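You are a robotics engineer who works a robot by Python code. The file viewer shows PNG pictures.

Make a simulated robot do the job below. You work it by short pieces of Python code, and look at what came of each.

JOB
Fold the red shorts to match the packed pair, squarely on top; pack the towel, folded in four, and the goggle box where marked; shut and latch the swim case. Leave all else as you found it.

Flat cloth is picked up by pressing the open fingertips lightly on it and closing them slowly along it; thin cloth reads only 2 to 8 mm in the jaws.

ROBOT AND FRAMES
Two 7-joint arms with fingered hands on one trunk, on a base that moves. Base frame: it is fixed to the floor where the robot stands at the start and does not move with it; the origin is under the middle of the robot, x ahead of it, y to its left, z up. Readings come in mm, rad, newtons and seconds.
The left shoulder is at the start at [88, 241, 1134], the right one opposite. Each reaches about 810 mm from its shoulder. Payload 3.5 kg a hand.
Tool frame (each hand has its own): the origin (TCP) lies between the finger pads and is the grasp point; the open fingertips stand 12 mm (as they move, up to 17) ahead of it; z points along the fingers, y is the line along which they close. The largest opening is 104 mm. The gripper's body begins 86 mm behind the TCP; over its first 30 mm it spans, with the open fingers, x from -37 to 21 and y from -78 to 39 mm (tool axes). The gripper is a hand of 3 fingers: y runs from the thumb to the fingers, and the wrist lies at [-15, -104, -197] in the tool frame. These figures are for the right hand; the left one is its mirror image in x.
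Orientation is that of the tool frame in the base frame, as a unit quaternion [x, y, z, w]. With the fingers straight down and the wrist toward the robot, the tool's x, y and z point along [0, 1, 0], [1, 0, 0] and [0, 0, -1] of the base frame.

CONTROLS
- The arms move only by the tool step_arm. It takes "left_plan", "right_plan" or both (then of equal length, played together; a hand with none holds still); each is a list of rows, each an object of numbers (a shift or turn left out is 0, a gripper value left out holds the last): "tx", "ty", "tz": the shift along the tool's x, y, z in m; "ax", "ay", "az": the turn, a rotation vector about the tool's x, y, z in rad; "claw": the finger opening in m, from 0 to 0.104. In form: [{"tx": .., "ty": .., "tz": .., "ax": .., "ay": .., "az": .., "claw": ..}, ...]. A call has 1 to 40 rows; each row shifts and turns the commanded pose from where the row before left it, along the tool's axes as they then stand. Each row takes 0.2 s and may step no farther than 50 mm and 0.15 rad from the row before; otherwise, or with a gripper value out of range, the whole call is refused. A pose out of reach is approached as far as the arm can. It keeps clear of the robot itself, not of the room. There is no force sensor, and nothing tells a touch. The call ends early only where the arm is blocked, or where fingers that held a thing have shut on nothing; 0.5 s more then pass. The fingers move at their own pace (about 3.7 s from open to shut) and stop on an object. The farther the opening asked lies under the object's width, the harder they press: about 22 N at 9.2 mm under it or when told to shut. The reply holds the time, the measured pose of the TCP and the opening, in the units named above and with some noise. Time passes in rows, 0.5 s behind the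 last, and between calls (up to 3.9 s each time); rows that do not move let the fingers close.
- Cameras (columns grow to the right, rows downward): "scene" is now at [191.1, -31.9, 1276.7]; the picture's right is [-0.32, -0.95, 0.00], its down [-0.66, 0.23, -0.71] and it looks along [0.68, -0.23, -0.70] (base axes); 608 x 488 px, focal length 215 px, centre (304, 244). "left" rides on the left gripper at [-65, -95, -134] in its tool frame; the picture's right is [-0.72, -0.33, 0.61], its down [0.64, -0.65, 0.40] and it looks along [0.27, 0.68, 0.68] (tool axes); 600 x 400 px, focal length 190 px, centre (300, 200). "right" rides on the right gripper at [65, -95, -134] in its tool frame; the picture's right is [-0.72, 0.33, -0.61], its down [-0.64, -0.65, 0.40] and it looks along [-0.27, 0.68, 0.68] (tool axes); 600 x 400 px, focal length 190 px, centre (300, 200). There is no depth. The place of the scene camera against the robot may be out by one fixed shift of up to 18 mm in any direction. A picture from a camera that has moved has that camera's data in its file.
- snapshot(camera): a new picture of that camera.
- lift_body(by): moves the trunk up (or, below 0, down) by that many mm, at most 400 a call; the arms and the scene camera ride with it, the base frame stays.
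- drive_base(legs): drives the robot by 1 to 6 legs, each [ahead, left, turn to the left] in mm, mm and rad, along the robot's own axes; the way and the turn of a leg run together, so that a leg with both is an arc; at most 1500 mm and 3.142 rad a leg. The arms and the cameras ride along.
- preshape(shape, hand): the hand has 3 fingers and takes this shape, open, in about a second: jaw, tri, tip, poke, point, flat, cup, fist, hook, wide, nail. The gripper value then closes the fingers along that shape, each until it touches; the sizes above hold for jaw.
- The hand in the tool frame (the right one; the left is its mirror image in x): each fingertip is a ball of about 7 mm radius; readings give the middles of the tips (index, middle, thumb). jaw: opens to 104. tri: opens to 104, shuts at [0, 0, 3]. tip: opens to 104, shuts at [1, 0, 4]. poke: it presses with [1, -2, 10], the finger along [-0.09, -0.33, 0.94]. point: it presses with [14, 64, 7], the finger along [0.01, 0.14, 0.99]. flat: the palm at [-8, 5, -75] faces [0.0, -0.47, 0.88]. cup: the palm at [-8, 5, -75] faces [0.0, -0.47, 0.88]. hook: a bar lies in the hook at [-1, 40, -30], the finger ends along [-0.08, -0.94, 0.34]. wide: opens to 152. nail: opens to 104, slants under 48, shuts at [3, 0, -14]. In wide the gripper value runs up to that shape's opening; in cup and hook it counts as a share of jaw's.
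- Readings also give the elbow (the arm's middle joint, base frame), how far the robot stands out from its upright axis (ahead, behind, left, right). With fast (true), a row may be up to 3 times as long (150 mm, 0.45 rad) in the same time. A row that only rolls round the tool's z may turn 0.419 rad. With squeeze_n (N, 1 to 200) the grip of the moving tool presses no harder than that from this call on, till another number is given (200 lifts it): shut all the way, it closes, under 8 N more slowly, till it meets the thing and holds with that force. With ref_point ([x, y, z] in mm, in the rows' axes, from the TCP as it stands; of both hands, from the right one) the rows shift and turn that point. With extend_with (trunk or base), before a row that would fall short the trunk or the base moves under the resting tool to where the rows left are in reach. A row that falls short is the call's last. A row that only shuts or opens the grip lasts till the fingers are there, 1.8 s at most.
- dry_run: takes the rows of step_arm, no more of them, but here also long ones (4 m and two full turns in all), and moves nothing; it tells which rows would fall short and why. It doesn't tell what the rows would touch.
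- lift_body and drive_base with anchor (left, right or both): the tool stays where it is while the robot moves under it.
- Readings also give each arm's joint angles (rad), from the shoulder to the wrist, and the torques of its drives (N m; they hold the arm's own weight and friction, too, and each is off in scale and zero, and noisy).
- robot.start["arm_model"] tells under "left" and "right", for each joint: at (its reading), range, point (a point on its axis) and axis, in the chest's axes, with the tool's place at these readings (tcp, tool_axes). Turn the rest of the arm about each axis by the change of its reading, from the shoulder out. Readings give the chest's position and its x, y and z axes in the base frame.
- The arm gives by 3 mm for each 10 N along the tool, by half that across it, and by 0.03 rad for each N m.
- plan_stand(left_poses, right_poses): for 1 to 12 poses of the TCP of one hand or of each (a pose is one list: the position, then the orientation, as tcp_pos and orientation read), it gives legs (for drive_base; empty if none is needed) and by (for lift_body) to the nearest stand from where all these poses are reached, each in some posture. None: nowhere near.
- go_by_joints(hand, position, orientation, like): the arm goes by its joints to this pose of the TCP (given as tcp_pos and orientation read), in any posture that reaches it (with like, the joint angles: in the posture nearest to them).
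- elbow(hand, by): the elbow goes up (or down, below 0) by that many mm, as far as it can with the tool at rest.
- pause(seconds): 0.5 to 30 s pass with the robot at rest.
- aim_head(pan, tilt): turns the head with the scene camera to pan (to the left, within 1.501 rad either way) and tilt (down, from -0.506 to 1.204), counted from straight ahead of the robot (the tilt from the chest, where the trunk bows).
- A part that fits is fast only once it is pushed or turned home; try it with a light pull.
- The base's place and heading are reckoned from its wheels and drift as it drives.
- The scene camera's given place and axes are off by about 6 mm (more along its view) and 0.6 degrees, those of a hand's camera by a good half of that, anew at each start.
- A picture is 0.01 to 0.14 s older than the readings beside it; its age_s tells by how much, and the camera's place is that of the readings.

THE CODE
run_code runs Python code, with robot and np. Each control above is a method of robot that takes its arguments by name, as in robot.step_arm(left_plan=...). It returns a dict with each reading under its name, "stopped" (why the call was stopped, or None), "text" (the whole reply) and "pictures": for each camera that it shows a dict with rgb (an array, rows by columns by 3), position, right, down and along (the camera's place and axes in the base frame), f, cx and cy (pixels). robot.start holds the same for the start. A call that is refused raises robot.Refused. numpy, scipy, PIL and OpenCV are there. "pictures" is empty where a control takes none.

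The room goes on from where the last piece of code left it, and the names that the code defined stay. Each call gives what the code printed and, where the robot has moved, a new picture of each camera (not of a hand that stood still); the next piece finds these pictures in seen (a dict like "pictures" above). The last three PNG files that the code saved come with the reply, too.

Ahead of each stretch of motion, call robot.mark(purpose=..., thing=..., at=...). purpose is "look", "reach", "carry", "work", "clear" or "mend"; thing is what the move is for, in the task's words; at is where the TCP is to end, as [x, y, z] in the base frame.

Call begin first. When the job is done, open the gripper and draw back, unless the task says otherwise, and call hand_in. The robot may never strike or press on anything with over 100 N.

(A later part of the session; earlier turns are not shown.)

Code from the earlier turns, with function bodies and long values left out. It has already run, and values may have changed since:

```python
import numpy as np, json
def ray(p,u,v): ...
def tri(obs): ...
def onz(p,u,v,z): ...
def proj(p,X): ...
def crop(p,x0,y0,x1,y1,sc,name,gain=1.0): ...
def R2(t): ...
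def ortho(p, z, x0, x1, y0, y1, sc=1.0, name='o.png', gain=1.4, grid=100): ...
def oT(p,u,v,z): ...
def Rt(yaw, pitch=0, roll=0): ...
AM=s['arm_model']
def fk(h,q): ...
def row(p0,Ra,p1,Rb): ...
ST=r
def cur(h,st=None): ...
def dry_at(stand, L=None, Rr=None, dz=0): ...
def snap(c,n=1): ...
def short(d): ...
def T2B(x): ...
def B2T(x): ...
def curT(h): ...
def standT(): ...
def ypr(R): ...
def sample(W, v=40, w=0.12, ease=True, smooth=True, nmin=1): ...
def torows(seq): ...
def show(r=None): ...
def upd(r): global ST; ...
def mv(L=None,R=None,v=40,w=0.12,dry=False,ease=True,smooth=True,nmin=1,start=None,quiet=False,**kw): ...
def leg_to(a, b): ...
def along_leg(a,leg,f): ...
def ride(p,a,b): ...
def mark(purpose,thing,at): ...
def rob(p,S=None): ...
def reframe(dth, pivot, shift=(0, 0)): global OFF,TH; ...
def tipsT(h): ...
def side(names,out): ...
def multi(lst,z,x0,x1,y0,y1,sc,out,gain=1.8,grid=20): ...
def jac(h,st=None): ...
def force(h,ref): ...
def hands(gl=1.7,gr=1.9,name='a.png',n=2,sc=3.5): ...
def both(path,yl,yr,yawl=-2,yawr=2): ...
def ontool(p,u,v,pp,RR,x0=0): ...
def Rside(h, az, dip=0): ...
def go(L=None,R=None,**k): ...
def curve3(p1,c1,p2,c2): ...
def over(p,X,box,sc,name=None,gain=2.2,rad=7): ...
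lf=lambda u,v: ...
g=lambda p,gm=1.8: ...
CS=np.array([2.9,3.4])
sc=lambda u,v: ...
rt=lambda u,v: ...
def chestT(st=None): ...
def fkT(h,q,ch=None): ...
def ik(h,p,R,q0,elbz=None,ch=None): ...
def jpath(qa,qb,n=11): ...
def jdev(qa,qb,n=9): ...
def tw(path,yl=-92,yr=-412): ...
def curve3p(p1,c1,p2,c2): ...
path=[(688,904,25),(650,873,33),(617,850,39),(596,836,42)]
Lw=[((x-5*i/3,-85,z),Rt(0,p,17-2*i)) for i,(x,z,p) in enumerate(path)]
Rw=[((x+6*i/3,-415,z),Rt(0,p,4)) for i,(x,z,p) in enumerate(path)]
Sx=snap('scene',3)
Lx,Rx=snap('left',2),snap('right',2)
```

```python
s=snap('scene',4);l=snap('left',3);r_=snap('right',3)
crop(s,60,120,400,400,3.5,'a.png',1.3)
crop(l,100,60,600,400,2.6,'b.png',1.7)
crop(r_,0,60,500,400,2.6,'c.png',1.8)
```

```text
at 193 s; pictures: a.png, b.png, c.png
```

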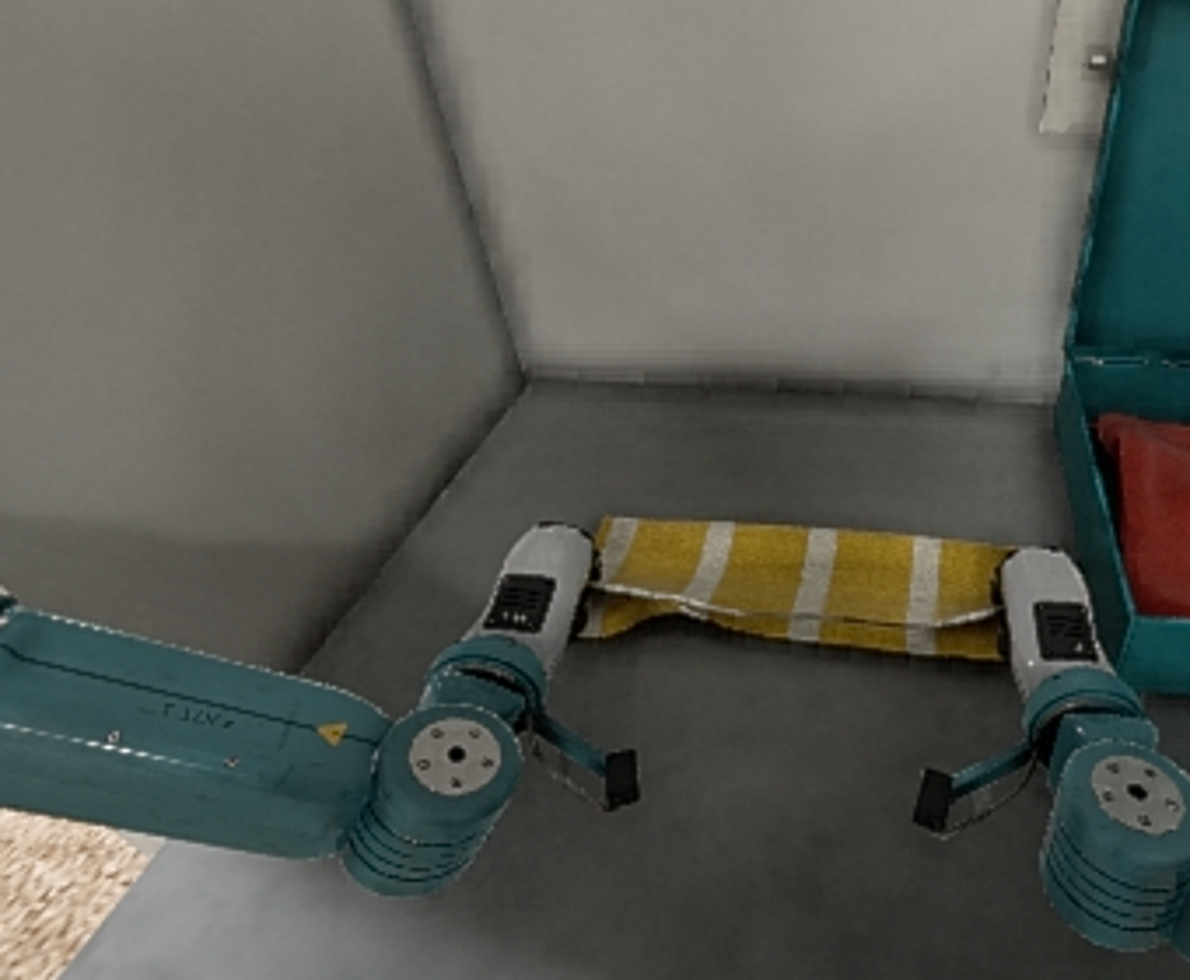

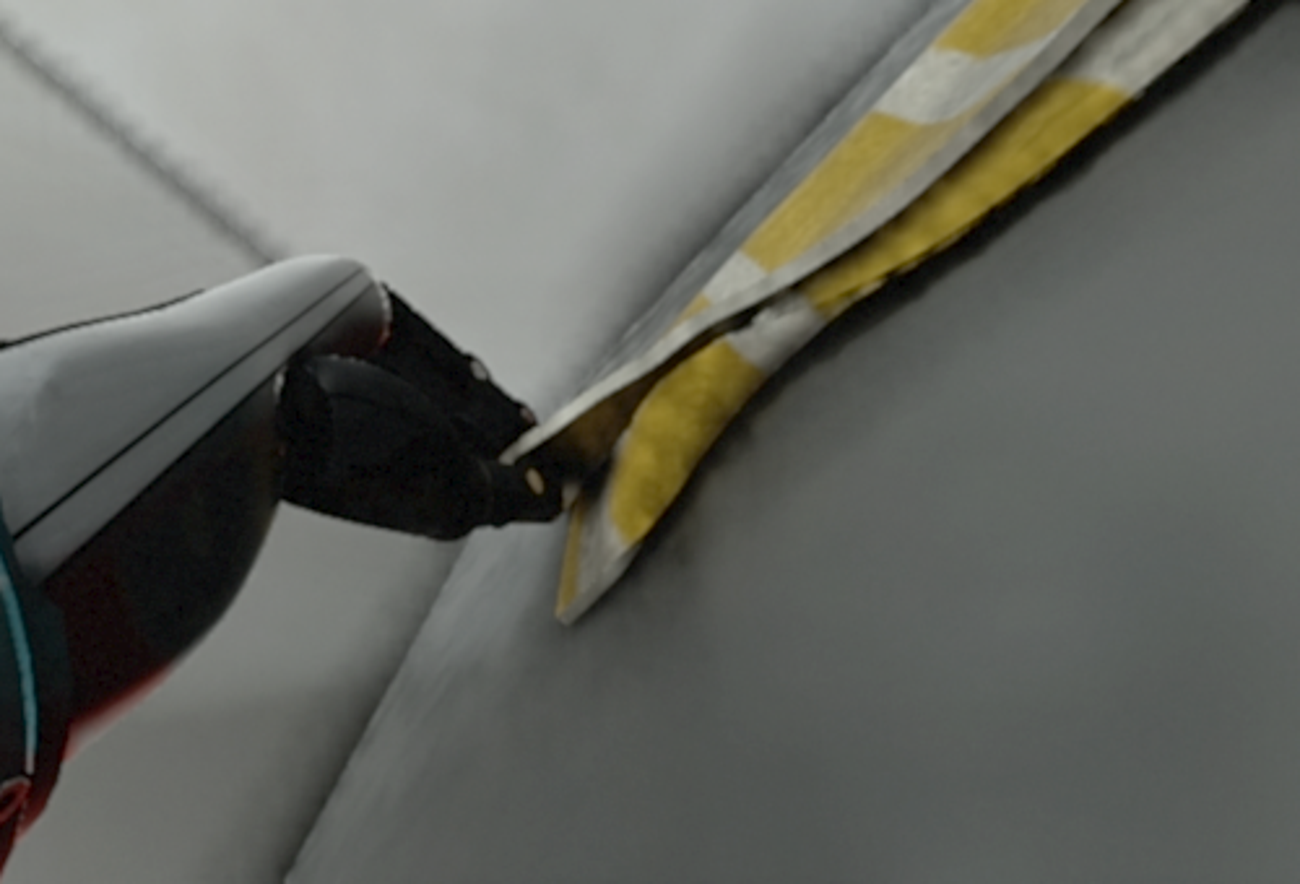

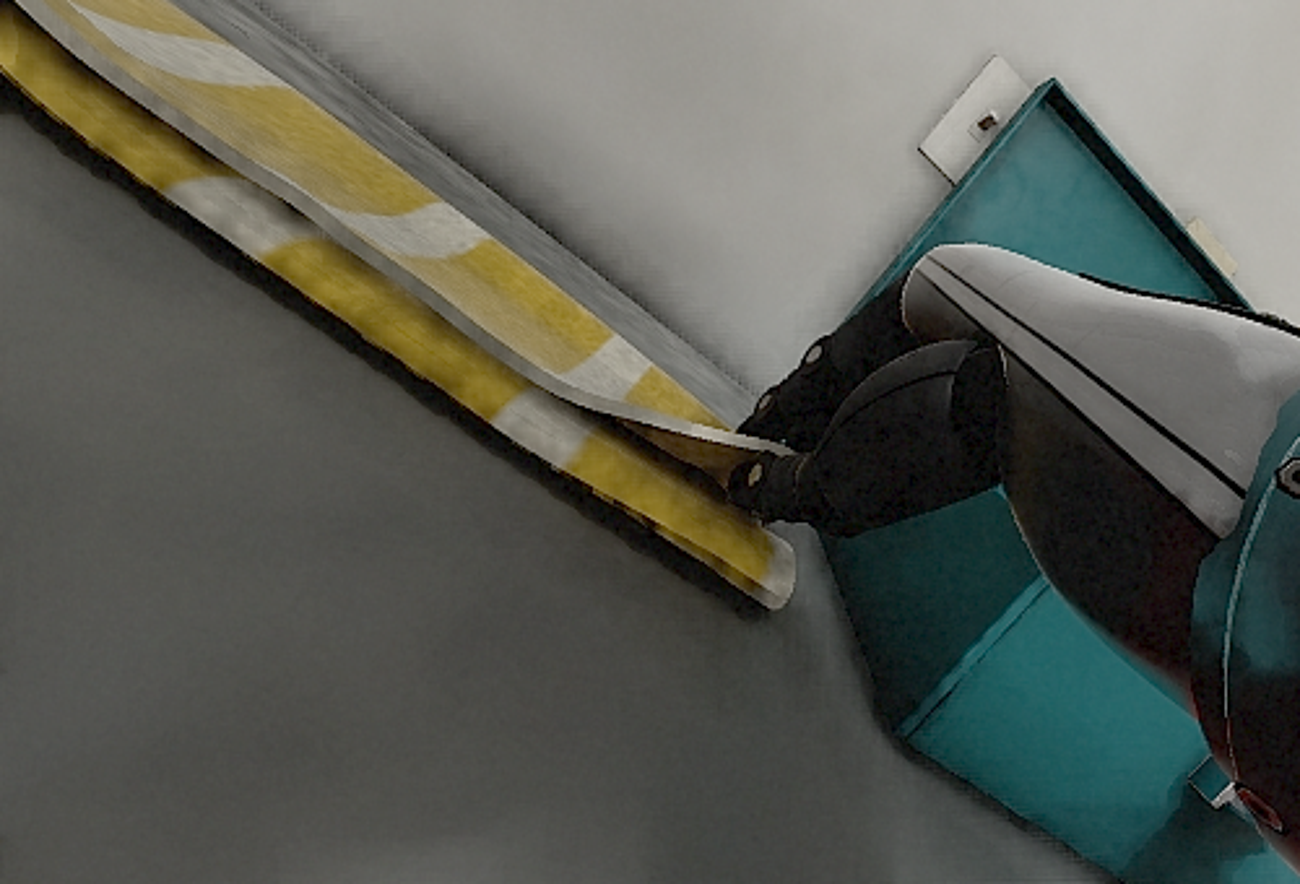

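```python
g=globals()
pics=[k for k,v in g.items() if isinstance(v,dict) and 'rgb' in v]
print(pics)
for k in pics[-30:]:
    print(k,g[k]['rgb'].shape,B2T(np.array(g[k]['position'])).round())
print([k for k,v in g.items() if isinstance(v,list) and len(v)>0 and isinstance(v[0],tuple)])
try: print(path)
except Exception as e: print(e)
# right-end roll zoom
crop(r_,250,230,340,310,12,'a.png',2.0)
```

```text
['s', 'P1', 'S0', 'L0', 'Rr0', 'b', 'L1', 'R1', 'S1', 'a', 'L2', 'R2_', 'S2', 'L3', 'R3', 'L4', 'R4', 'S4', 'L5', 'R5', 'S5', 'L6', 'R6', 'S6', 'Rk', 'L7', 'R7', 'S7', 'L8', 'R8', 'S8', 'L9', 'R9', 'La', 'Ra', 'Sa', 'Lb', 'Rb', 'Rt1', 'St1', 'Lt1', 'Rt2', 'Lt2', 'St2', 'St3', 'Lt3', 'Rt3', 'Sx', 'Lx', 'Rx', 'l', 'r_']
R6 (400, 600, 3) [ 673. -224. 1134.]
S6 (488, 608, 3) [ 184. -550. 1269.]
Rk (400, 600, 3) [ 672. -224. 1118.]
L7 (400, 600, 3) [ 399. -310. 1058.]
R7 (400, 600, 3) [ 439. -395. 1060.]
S7 (488, 608, 3) [ 184. -550. 1270.]
L8 (400, 600, 3) [ 399. -314. 1058.]
R8 (400, 600, 3) [ 438. -399. 1060.]
S8 (488, 608, 3) [ 223. -496. 1269.]
L9 (400, 600, 3) [ 433. -293.  968.]
R9 (400, 600, 3) [ 429. -387.  970.]
La (400, 600, 3) [ 476. -603. 1041.]
Ra (400, 600, 3) [ 476. -677. 1043.]
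Sa (488, 608, 3) [ 223. -496. 1268.]
Lb (400, 600, 3) [ 441. -305. 1226.]
Rb (400, 600, 3) [ 437. -401. 1227.]
Rt1 (400, 600, 3) [ 302. -645. 1041.]
St1 (488, 608, 3) [ 196. -375. 1267.]
Lt1 (400, 600, 3) [ 334. -203. 1068.]
Rt2 (400, 600, 3) [ 302. -633.  922.]
Lt2 (400, 600, 3) [ 334. -203. 1068.]
St2 (488, 608, 3) [ 196. -375. 1268.]
St3 (488, 608, 3) [ 196. -375. 1268.]
Lt3 (400, 600, 3) [ 434. -211. 1075.]
Rt3 (400, 600, 3) [ 331. -683. 1396.]
Sx (488, 608, 3) [ 215. -328. 1289.]
Lx (400, 600, 3) [ 440. -174.  860.]
Rx (400, 600, 3) [ 438. -360.  877.]
l (400, 600, 3) [ 440. -174.  860.]
r_ (400, 600, 3) [ 438. -360.  877.]
['Lw', 'Rw', 'seq', 'ims', 'sb', 'lb', 'prs', 'full', 'fullL', 'best', 'path', 'tail', 'le', 'se', 're']
[(688, 904, 25), (650, 873, 33), (617, 850, 39), (596, 836, 42)]
at 193 s; pictures: a.png
```

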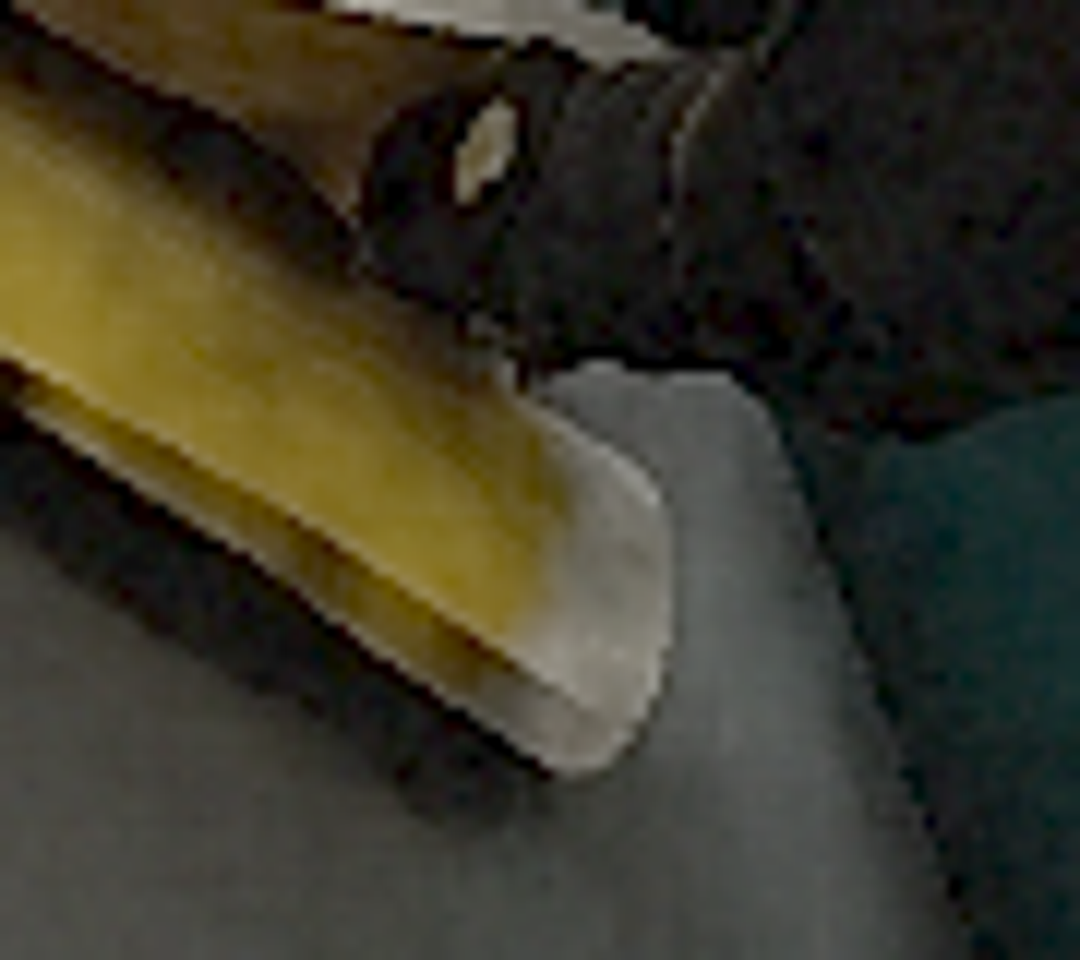

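```python
def onY(p,u,v,Y):
    o,d=ray(p,u,v);o2=B2T(o);d2=B2T(o+d)-o2;return o2+d2*(Y-o2[1])/d2[1]
for Y in(-430,-436,-442):
  print(Y,[onY(r_,250+u/12,230+v/12,Y)[[0,2]].round().tolist() for u,v in [(520,400),(620,460),(665,520),(670,620),(650,700),(600,765),(560,775)]])
multi([s,r_,l],800,520,760,-470,-30,1.3,'a.png',1.6,20)
```

```text
-430 [[600.0, 816.0], [580.0, 824.0], [570.0, 827.0], [561.0, 825.0], [557.0, 822.0], [556.0, 817.0], [559.0, 814.0]]
-436 [[614.0, 811.0], [592.0, 820.0], [581.0, 822.0], [572.0, 821.0], [567.0, 817.0], [567.0, 812.0], [569.0, 809.0]]
-442 [[628.0, 806.0], [605.0, 815.0], [592.0, 818.0], [582.0, 816.0], [577.0, 813.0], [577.0, 807.0], [580.0, 803.0]]
at 193 s; pictures: a.png
```

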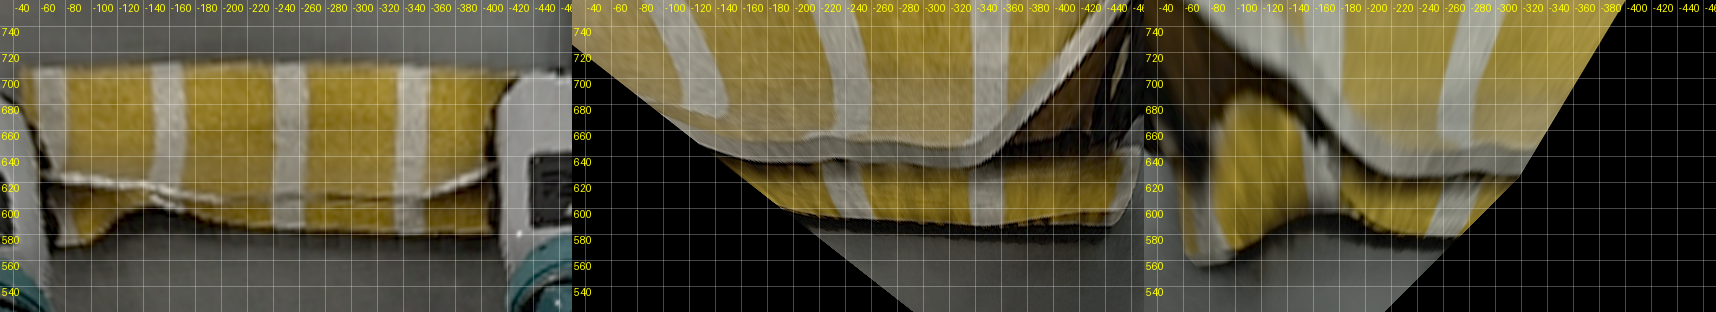

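```python
mark('mend','towel',(600,-412,1075))
Lw,Rw=tw([(615,900,34),(615,990,26),(600,1075,22)])
r=go(L=Lw,R=Rw,v=36)
s=snap('scene',3);l=snap('left',2);r_=snap('right',2)
crop(s,60,60,400,400,3,'a.png',1.3)
crop(l,0,0,600,400,2,'b.png',1.7)
crop(r_,0,0,600,400,2,'c.png',1.8)
```

```text
["left joints allow a turn about the tool's z of: [3.84, -1.92]", "right joints allow a turn about the tool's z of: [2.094, -2.967]"]
left [ 599.9  -92.2 1075. ] ypr [ 0.1 21.7 17.1] w 0.0 elb [ 311.5  117.1 1210. ] q [2.185, 0.93, -1.768, 2.129, 0.796, -1.504, 1.225]
right [ 598.9 -412.2 1075.4] ypr [ 0.2 22.3  4.2] w 0.0 elb [ 367.3 -677.  1077. ] q [1.518, 0.361, -0.995, 1.936, 0.501, -1.679, 1.091]
t 195.6 stand [  12.2 -334.2   -3. ] chest [260.0, -208.7, 1135.8] [0.1582, 0.1064, 0.9817] out [620.0, 240.0, 530.0, 390.0]
at 196 s; pictures: scene, right, left, a.png, b.png, c.png
```

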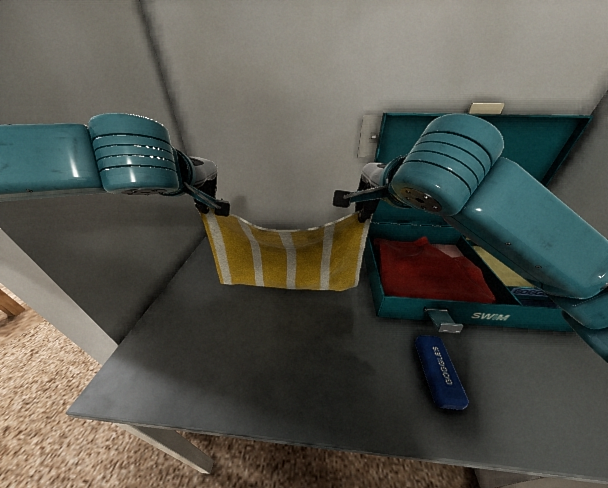

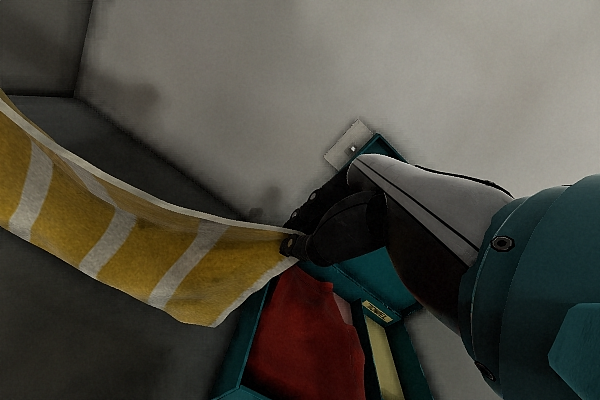

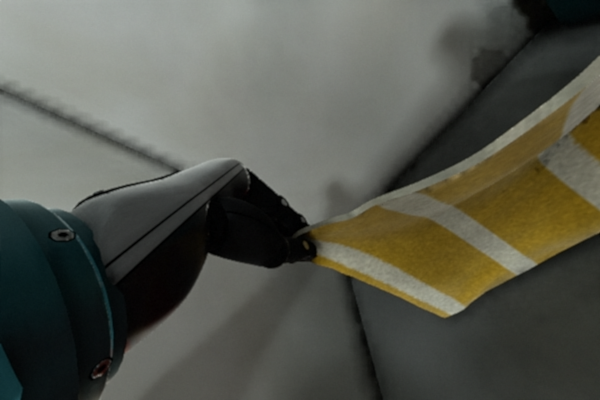

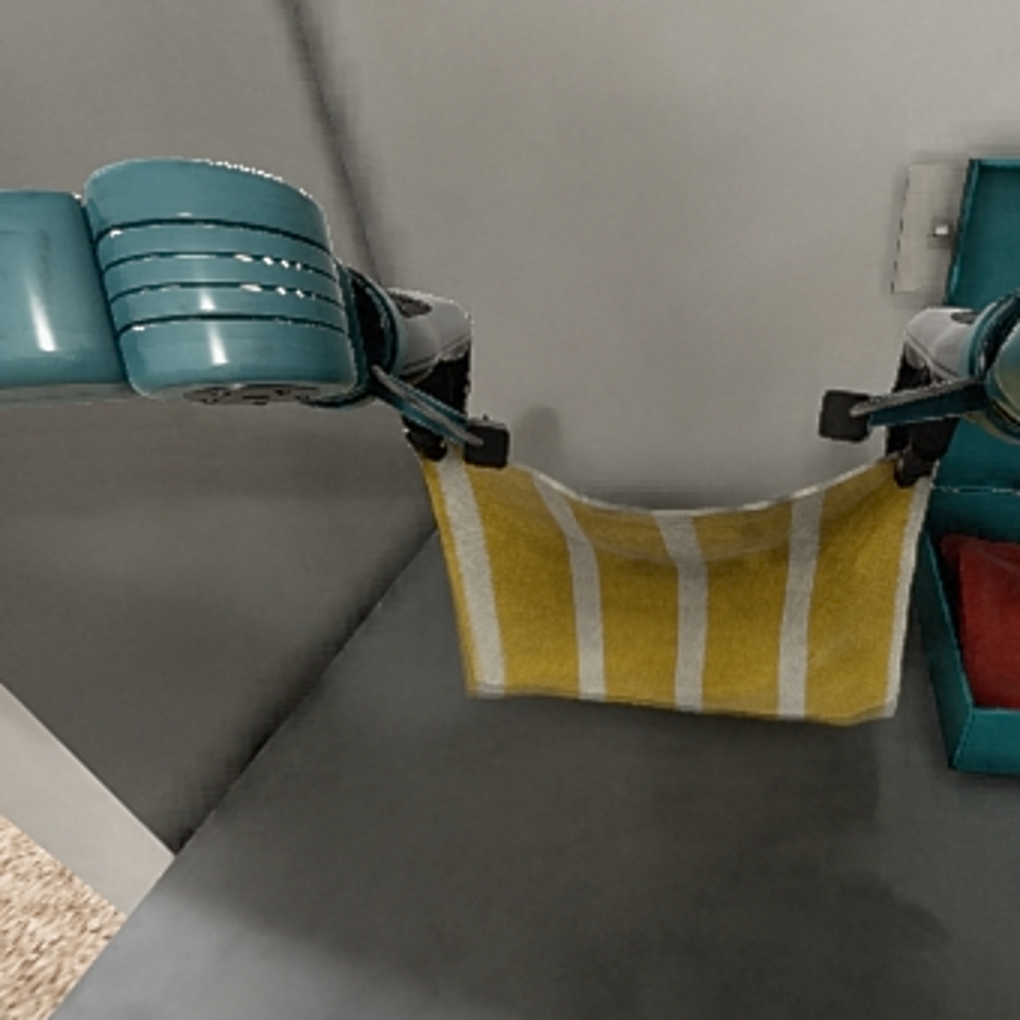

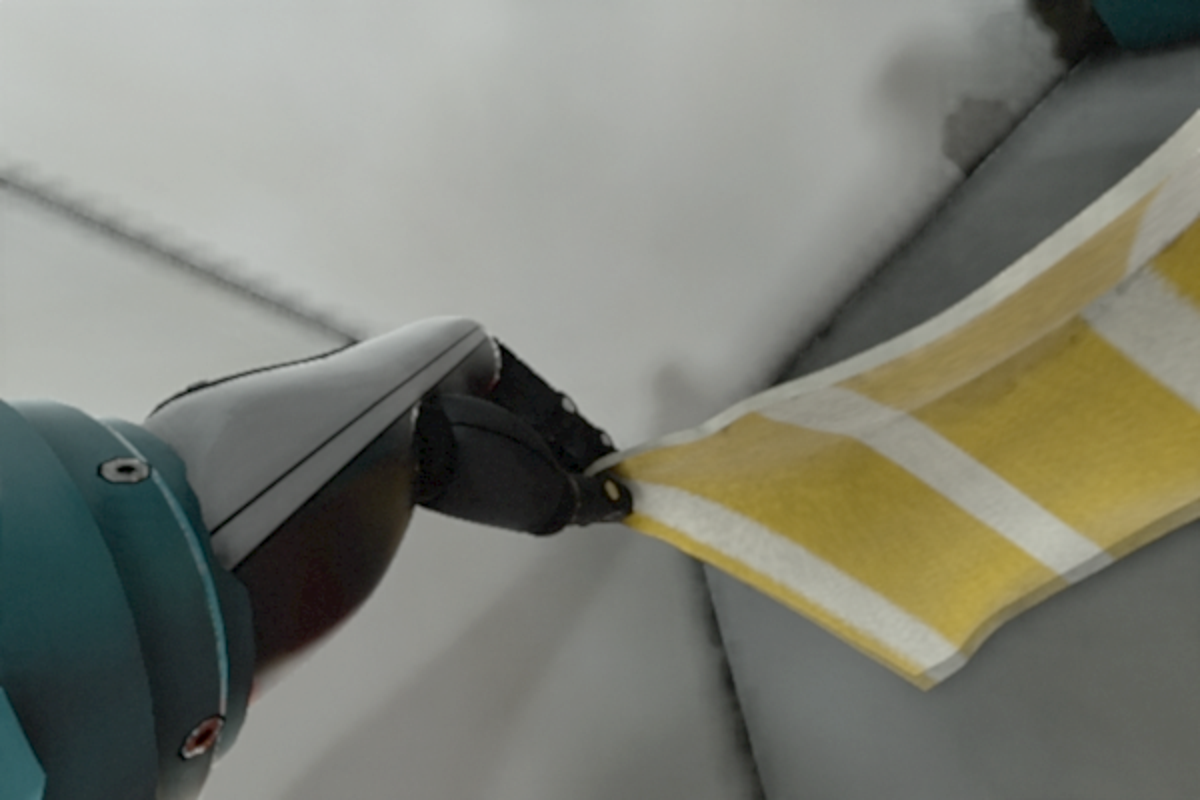

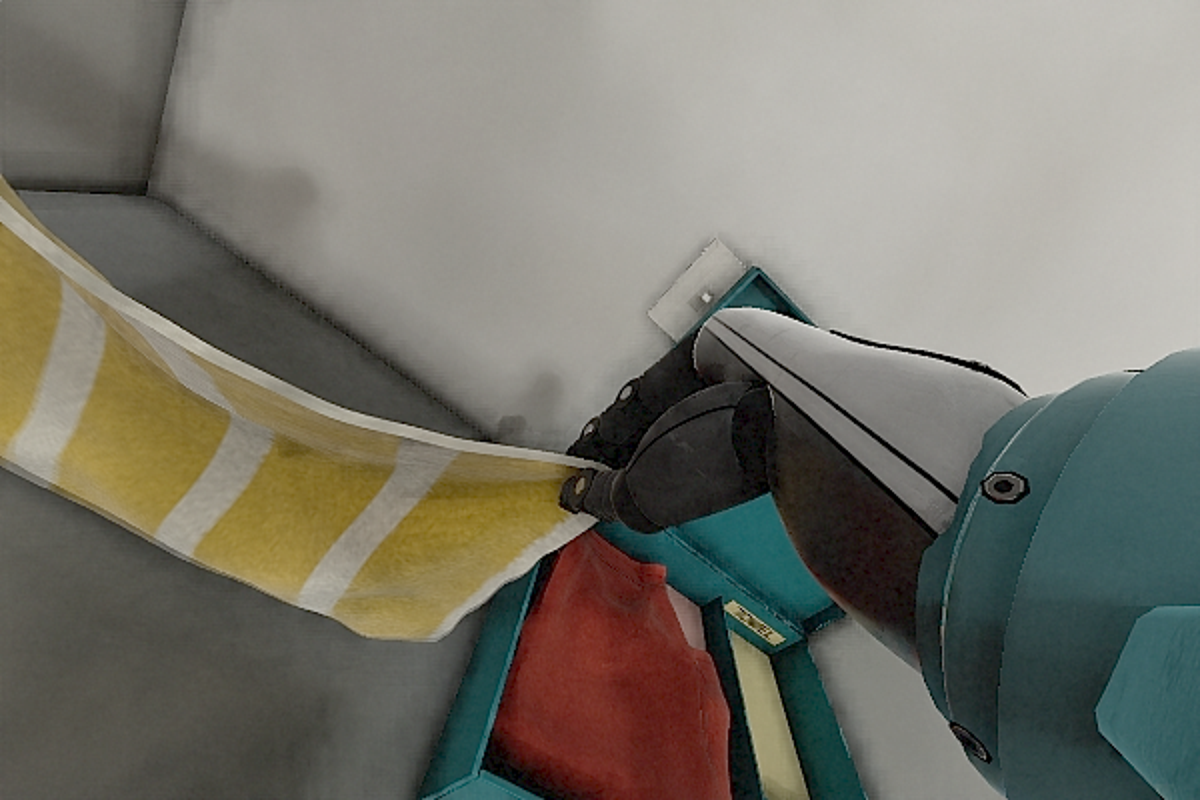

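```python
s=snap('scene',3);l=snap('left',2);r_=snap('right',2)
crop(s,190,190,390,320,6,'a.png',1.3)
crop(l,280,100,600,400,3.5,'b.png',1.7)
crop(r_,0,100,320,400,3.5,'c.png',1.8)
```

```text
at 198 s; pictures: a.png, b.png, c.png
```

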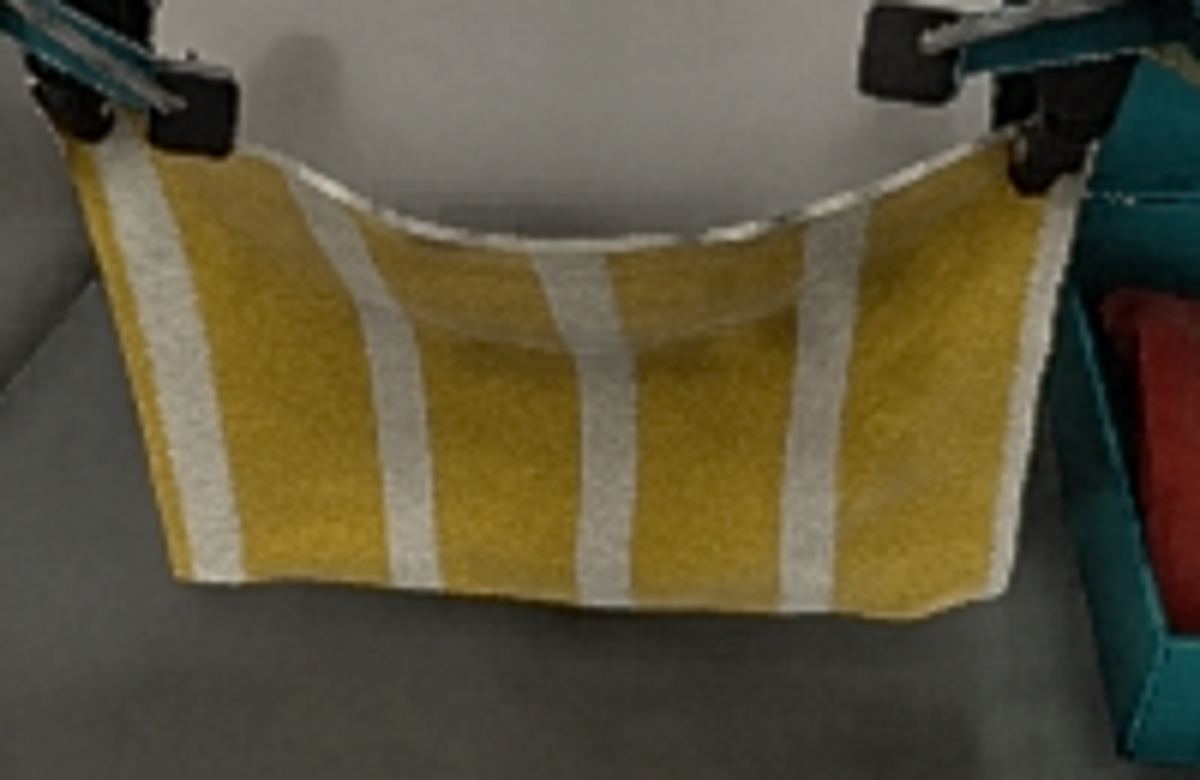

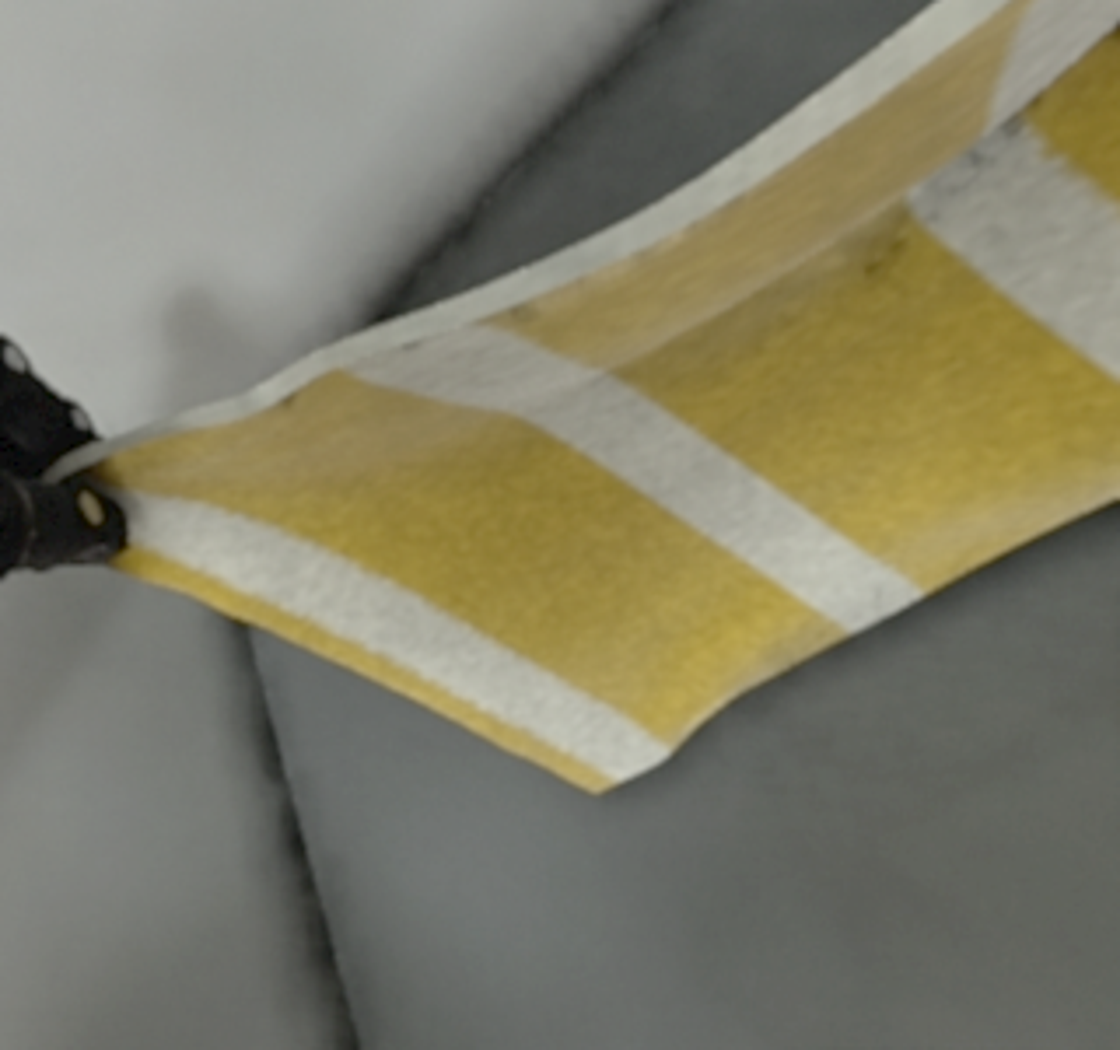

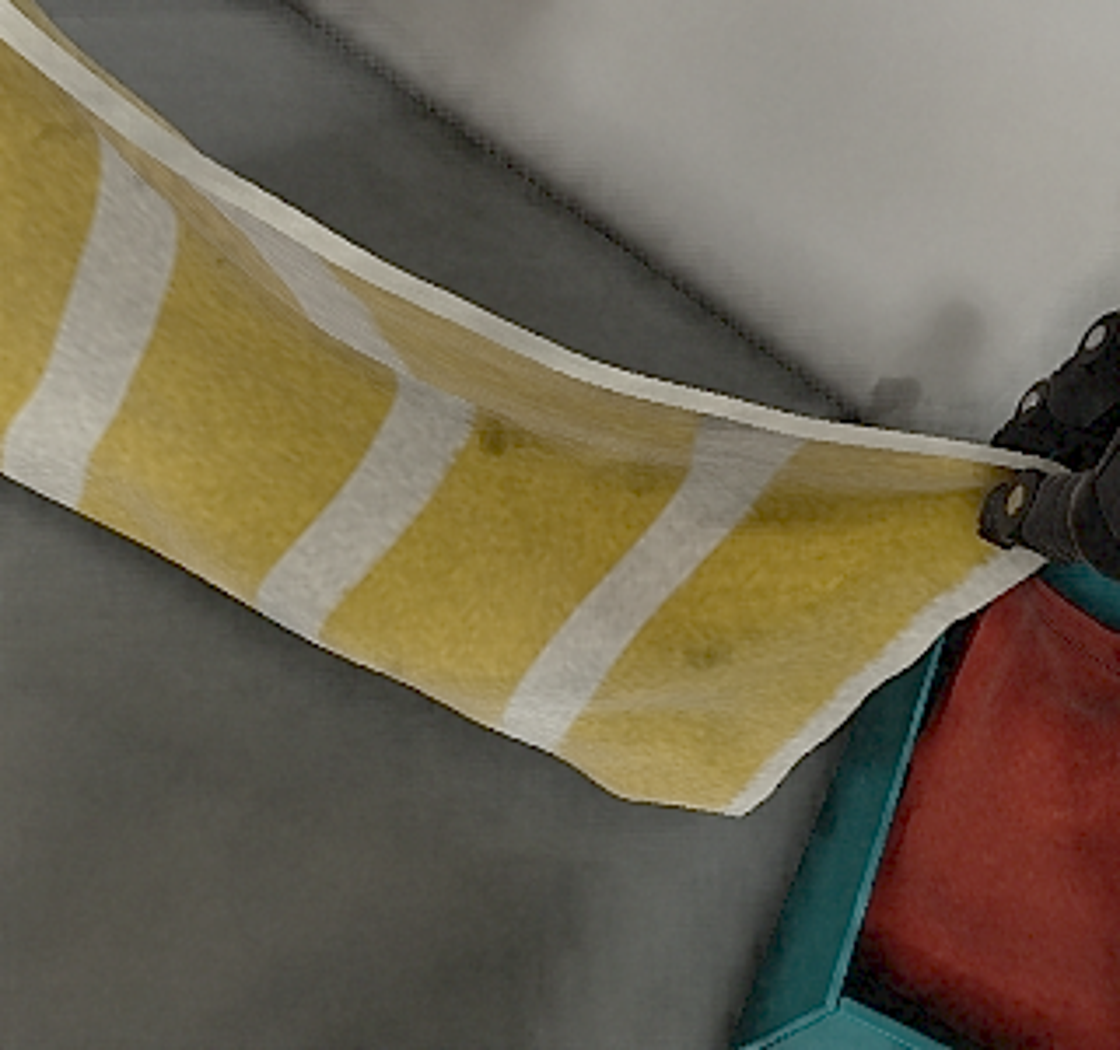

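```python
print(CS)
S_=lambda u,v:(s,190+u/6+CS[0],190+v/6+CS[1])
L_=lambda u,v:(l,280+u/3.5+3,100+v/3.5-2.5)
R_=lambda u,v:(r_,u/3.5,100+v/3.5)
for n,o in [('Lcorner',[S_(175,580),L_(597,793)]),('s1R',[S_(246,583),L_(670,752)]),('s2L',[S_(390,587),L_(847,636)]),('s2R',[S_(442,591),L_(924,596),R_(80,510)]),
 ('s3L',[S_(577,604),R_(257,608)]),('s3R',[S_(631,607),R_(320,642)]),('s4L',[S_(778,612),R_(500,727)]),('s4R',[S_(833,613),R_(552,752)]),('kink',[S_(920,619),R_(622,798)]),('Rcorner',[S_(1006,594),R_(746,813)]),
 ('top3L',[S_(530,250),R_(215,200)]),('top4L',[S_(805,225),R_(698,422)]),('top4R',[S_(868,205),R_(808,445)]),('top2L',[S_(285,178),L_(338,372)])]:
    x,e=tri(o);print(n,B2T(x).round(),e.round(1))
```

```text
[2.9 3.4]
Lcorner [599. -58. 815.] [0.2 0.2]
s1R [601. -90. 814.] [0.8 0.8]
s2L [ 609. -158.  809.] [0.1 0.1]
s2R [ 611. -181.  811.] [3.5 2.4 5.7]
s3L [ 617. -243.  801.] [4.3 4.3]
s3R [ 616. -269.  803.] [4.5 4.5]
s4L [ 623. -341.  796.] [2.3 2.3]
s4R [ 622. -366.  800.] [3.4 3.4]
kink [ 616. -403.  808.] [5.4 5.4]
Rcorner [ 632. -450.  810.] [0.3 0.3]
top3L [ 567. -248. 1039.] [0.3 0.3]
top4L [ 579. -340. 1048.] [0.2 0.2]
top4R [ 596. -362. 1046.] [0.4 0.4]
top2L [ 588. -158. 1050.] [0.1 0.1]
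at 198 s; pictures: none, as the robot has not moved
```

```python
print([ (j['range']) for j in robot.start['arm_model']['right']['joints']] if 'joints' in robot.start['arm_model']['right'] else robot.start['arm_model']['right'].keys())
def twA(path,yl=-82,yr=-418,rl=17,rr=4):
    return [((x,yl,z),Rt(0,p,rl)) for x,z,p in path],[((x,yr,z),Rt(0,p,rr)) for x,z,p in path]
for dx in (0,-30):
  for pe in (-25,-15):
    pa=[(660+dx/2,1090,20),(735+dx,1085,20),(695+dx,1055,20),(648+dx,1015,18),(600+dx,968,12),(582+dx,935,2),(608+dx,905,pe*.4),(650+dx,875,pe*.75),(695+dx,840,pe)]
    Lw,Rw=twA(pa);print(dx,pe);mv(L=Lw,R=Rw,v=32,dry=True)
```

```text
dict_keys(['at', 'range', 'point', 'axis', 'slides', 'tcp', 'tool_axes'])
0 -25
19 rows: right hand would fall short: row 18, 19 (row 18: the arm is stretched; short by 15.0 mm and 0.035 rad; the last pose is in reach with the trunk moved by -100.0 mm; with extend_with the robot looks for a place from which the rows are in reach)
0 -15
18 rows: every row is in reach
-30 -25
18 rows: right hand would fall short: row 18 (row 18: the arm is stretched; short by 4.0 mm and 0.0 rad; the last pose is in reach with the trunk moved by -150.0 mm; with extend_with the robot looks for a place from which the rows are in reach)
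-30 -15
17 rows: every row is in reach
at 198 s; pictures: scene
```

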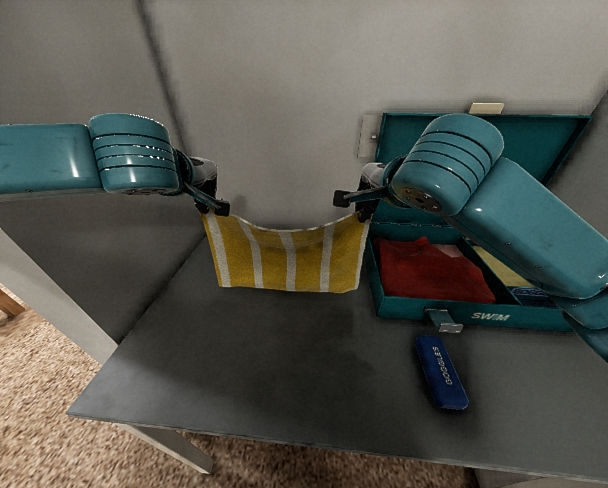

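```python
for pa in ([(560,1052,22),(515,1012,18),(470,966,10),(455,935,0),(482,905,-12),(523,877,-22),(565,845,-28)],
           [(635,1082,22),(650,1072,22),(610,1048,22),(565,1010,18),(520,966,10),(505,935,0),(532,905,-12),(573,877,-22),(615,845,-28)]):
    Lw,Rw=twA(pa);mv(L=Lw,R=Rw,v=32,dry=True)
    for h,W in(('left',Lw),('right',Rw)):
        q=np.array(ST[h+'_joint angles']) if h+'_joint angles' in ST else None
        for p,R in W:
            q,e=ik(h,p,R,q);pp,RR,J=fkT(h,q)
            print(h,p,q.round(2),round(e,1),'sh',J[0].round(),'elb',J[3].round(),'wr',J[5].round())
print(np.array(AM['right']['range']),np.array(AM['left']['range']))
```

```text
14 rows: left hand would fall short: row 6 (row 6: joint 4 at its end (1 is at the shoulder); short by 21.0 mm and 0.035 rad; another posture of the arm reaches the last pose; with extend_with the robot looks for a place from which the rows are in reach)
left (560, -82, 1052) [ 2.2  1.  -1.8  2.3  0.7 -1.6  1.3] 0.0 sh [ 109. -164. 1132.] elb [ 293.  137. 1197.] wr [ 391. -125. 1192.]
left (515, -82, 1012) [ 2.1  1.1 -1.8  2.5  0.7 -1.6  1.4] 0.0 sh [ 109. -164. 1132.] elb [ 286.  145. 1185.] wr [ 356. -125. 1163.]
left (470, -82, 966) [ 1.1  0.9 -0.8  2.5  0.6 -2.   1. ] 8.8 sh [ 109. -164. 1132.] elb [ 293.  125. 1035.] wr [ 345. -128. 1142.]
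left (455, -82, 935) [ 1.1  1.  -0.8  2.5  0.7 -2.   1. ] 0.0 sh [ 109. -164. 1132.] elb [ 286.  128. 1027.] wr [ 350. -125. 1128.]
left (482, -82, 905) [ 1.1  0.9 -0.9  2.2  0.8 -2.   0.9] 0.0 sh [ 109. -164. 1132.] elb [ 303.  110. 1019.] wr [ 420. -125. 1116.]
left (523, -82, 877) [ 1.2  0.8 -0.9  1.9  0.8 -1.9  0.7] 0.0 sh [ 109. -164. 1132.] elb [ 327.   81. 1015.] wr [ 498. -125. 1095.]
left (565, -82, 845) [ 1.2  0.6 -1.   1.5  0.8 -1.8  0.5] 0.0 sh [ 109. -164. 1132.] elb [ 350.   48. 1013.] wr [ 563. -125. 1064.]
right (560, -418, 1052) [ 1.4  0.4 -1.   2.1  0.5 -1.8  1.2] 0.0 sh [  91. -511. 1132.] elb [ 359. -690. 1060.] wr [ 390. -447. 1194.]
right (515, -418, 1012) [ 1.4  0.4 -1.1  2.3  0.5 -1.9  1.2] 0.0 sh [  91. -511. 1132.] elb [ 350. -695. 1037.] wr [ 355. -447. 1166.]
right (470, -418, 966) [ 1.3  0.4 -1.1  2.3  0.5 -1.9  1.3] 0.0 sh [  91. -511. 1132.] elb [ 339. -695. 1012.] wr [ 333. -447. 1141.]
right (455, -418, 935) [ 1.2  0.4 -1.   2.3  0.7 -1.9  1.3] 0.0 sh [  91. -511. 1132.] elb [ 334. -693.  999.] wr [ 350. -447. 1131.]
right (482, -418, 905) [ 1.2  0.4 -1.   2.   0.8 -1.9  1.2] 0.0 sh [  91. -511. 1132.] elb [ 336. -683.  995.] wr [ 420. -447. 1118.]
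right (523, -418, 877) [ 1.2  0.3 -1.   1.7  0.9 -1.8  1. ] 0.0 sh [  91. -511. 1132.] elb [ 347. -660. 1000.] wr [ 499. -447. 1098.]
right (565, -418, 845) [ 1.3  0.2 -1.   1.3  0.9 -1.7  0.8] 0.0 sh [  91. -511. 1132.] elb [ 360. -628. 1009.] wr [ 565. -447. 1067.]
16 rows: every row is in reach
left (635, -82, 1082) [ 2.2  0.9 -1.8  2.   0.8 -1.4  1.1] 0.0 sh [ 109. -164. 1132.] elb [ 317.  112. 1210.] wr [ 466. -125. 1222.]
left (650, -82, 1072) [ 2.1  0.9 -1.8  1.9  0.8 -1.4  1.1] 0.0 sh [ 109. -164. 1132.] elb [ 324.  106. 1206.] wr [ 481. -125. 1212.]
left (610, -82, 1048) [ 2.1  1.  -1.8  2.1  0.7 -1.4  1.2] 0.0 sh [ 109. -164. 1132.] elb [ 311.  122. 1196.] wr [ 441. -125. 1188.]
left (565, -82, 1010) [ 2.1  1.  -1.8  2.3  0.7 -1.5  1.3] 0.0 sh [ 109. -164. 1132.] elb [ 302.  133. 1185.] wr [ 406. -125. 1161.]
left (520, -82, 966) [ 2.   1.  -1.9  2.4  0.8 -1.6  1.4] 0.0 sh [ 109. -164. 1132.] elb [ 298.  139. 1174.] wr [ 384. -125. 1138.]
left (505, -82, 935) [ 2.   1.  -1.9  2.3  0.9 -1.5  1.3] 0.0 sh [ 109. -164. 1132.] elb [ 304.  134. 1170.] wr [ 400. -125. 1128.]
left (532, -82, 905) [ 2.   0.9 -1.9  2.   1.1 -1.4  1.1] 0.0 sh [ 109. -164. 1132.] elb [ 329.  112. 1164.] wr [ 470. -125. 1116.]
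left (573, -82, 877) [ 1.9  0.8 -1.9  1.6  1.3 -1.4  0.8] 0.0 sh [ 109. -164. 1132.] elb [ 361.   75. 1150.] wr [ 548. -125. 1095.]
left (615, -82, 845) [ 1.8  0.6 -1.8  1.2  1.4 -1.4  0.6] 0.0 sh [ 109. -164. 1132.] elb [ 388.   28. 1127.] wr [ 613. -125. 1064.]
right (635, -418, 1082) [ 1.6  0.3 -1.   1.8  0.5 -1.6  1. ] 0.0 sh [  91. -511. 1132.] elb [ 372. -671. 1085.] wr [ 465. -447. 1224.]
right (650, -418, 1072) [ 1.5  0.3 -1.   1.7  0.5 -1.5  1. ] 0.0 sh [  91. -511. 1132.] elb [ 372. -668. 1081.] wr [ 480. -447. 1214.]
right (610, -418, 1048) [ 1.5  0.4 -1.   1.9  0.5 -1.6  1.1] 0.0 sh [  91. -511. 1132.] elb [ 362. -683. 1062.] wr [ 440. -447. 1190.]
right (565, -418, 1010) [ 1.4  0.4 -1.   2.1  0.5 -1.7  1.2] 0.0 sh [  91. -511. 1132.] elb [ 352. -692. 1040.] wr [ 405. -447. 1164.]
right (520, -418, 966) [ 1.3  0.4 -1.1  2.2  0.5 -1.8  1.2] 0.0 sh [  91. -511. 1132.] elb [ 342. -696. 1019.] wr [ 383. -447. 1141.]
right (505, -418, 935) [ 1.3  0.4 -1.   2.1  0.7 -1.8  1.2] 0.0 sh [  91. -511. 1132.] elb [ 340. -691. 1009.] wr [ 400. -447. 1131.]
right (532, -418, 905) [ 1.3  0.3 -1.   1.8  0.8 -1.8  1.1] 0.0 sh [  91. -511. 1132.] elb [ 347. -673. 1009.] wr [ 470. -447. 1118.]
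right (573, -418, 877) [ 1.3  0.2 -1.   1.4  0.9 -1.7  0.9] 0.0 sh [  91. -511. 1132.] elb [ 362. -639. 1019.] wr [ 549. -447. 1098.]
right (615, -418, 845) [ 1.4  0.1 -1.   0.9  0.9 -1.6  0.7] 0.0 sh [  91. -511. 1132.] elb [ 375. -589. 1039.] wr [ 615. -447. 1067.]
[[-1.2  3. ]
 [-0.4  2.6]
 [-2.6  2.6]
 [ 0.   2.5]
 [-2.9  2.9]
 [-2.   2. ]
 [-3.   3. ]] [[-1.2  3. ]
 [-0.4  2.6]
 [-2.6  2.6]
 [ 0.   2.5]
 [-2.9  2.9]
 [-2.   2. ]
 [-3.   3. ]]
at 198 s; pictures: scene
```

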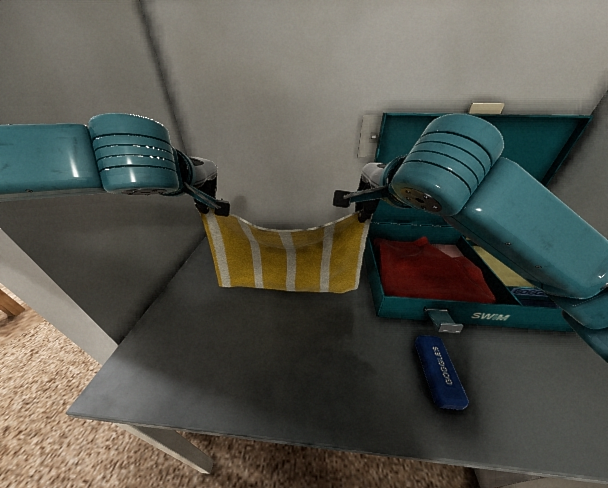

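```python
mark('work','towel',(562,-426,888))
pa=[(632,1087,20),(660,1078,20),(605,1048,20),(562,1010,18),(520,967,10),(505,938,0),(528,912,-12),(562,888,-20)]
Lw,Rw=twA(pa,-90,-426)
r=go(L=Lw,R=Rw,v=30)
s=snap('scene',3);l=snap('left',2);r_=snap('right',2)
crop(s,150,200,420,400,4,'a.png',1.3)
multi([s,l,r_],800,440,720,-480,-30,1.3,'b.png',1.6,20)
```

```text
["left joints allow a turn about the tool's z of: [1.92, -1.92]", "right joints allow a turn about the tool's z of: [1.396, -1.745]"]
left [562.9 -90.8 887.8] ypr [  0.1 -19.7  16.8] w 0.0 elb [ 357.6   78.7 1163. ] q [1.932, 0.764, -1.892, 1.731, 1.26, -1.395, 0.93]
right [ 561.9 -426.4  887.6] ypr [  0.  -20.1   4. ] w 0.0 elb [ 357.1 -655.5 1019. ] q [1.319, 0.291, -0.998, 1.513, 0.88, -1.716, 0.932]
t 201.6 stand [  12.2 -334.2   -3. ] chest [259.8, -208.8, 1135.8] [0.1581, 0.1063, 0.9817] out [620.0, 240.0, 500.0, 380.0]
at 202 s; pictures: scene, right, left, a.png, b.png
```

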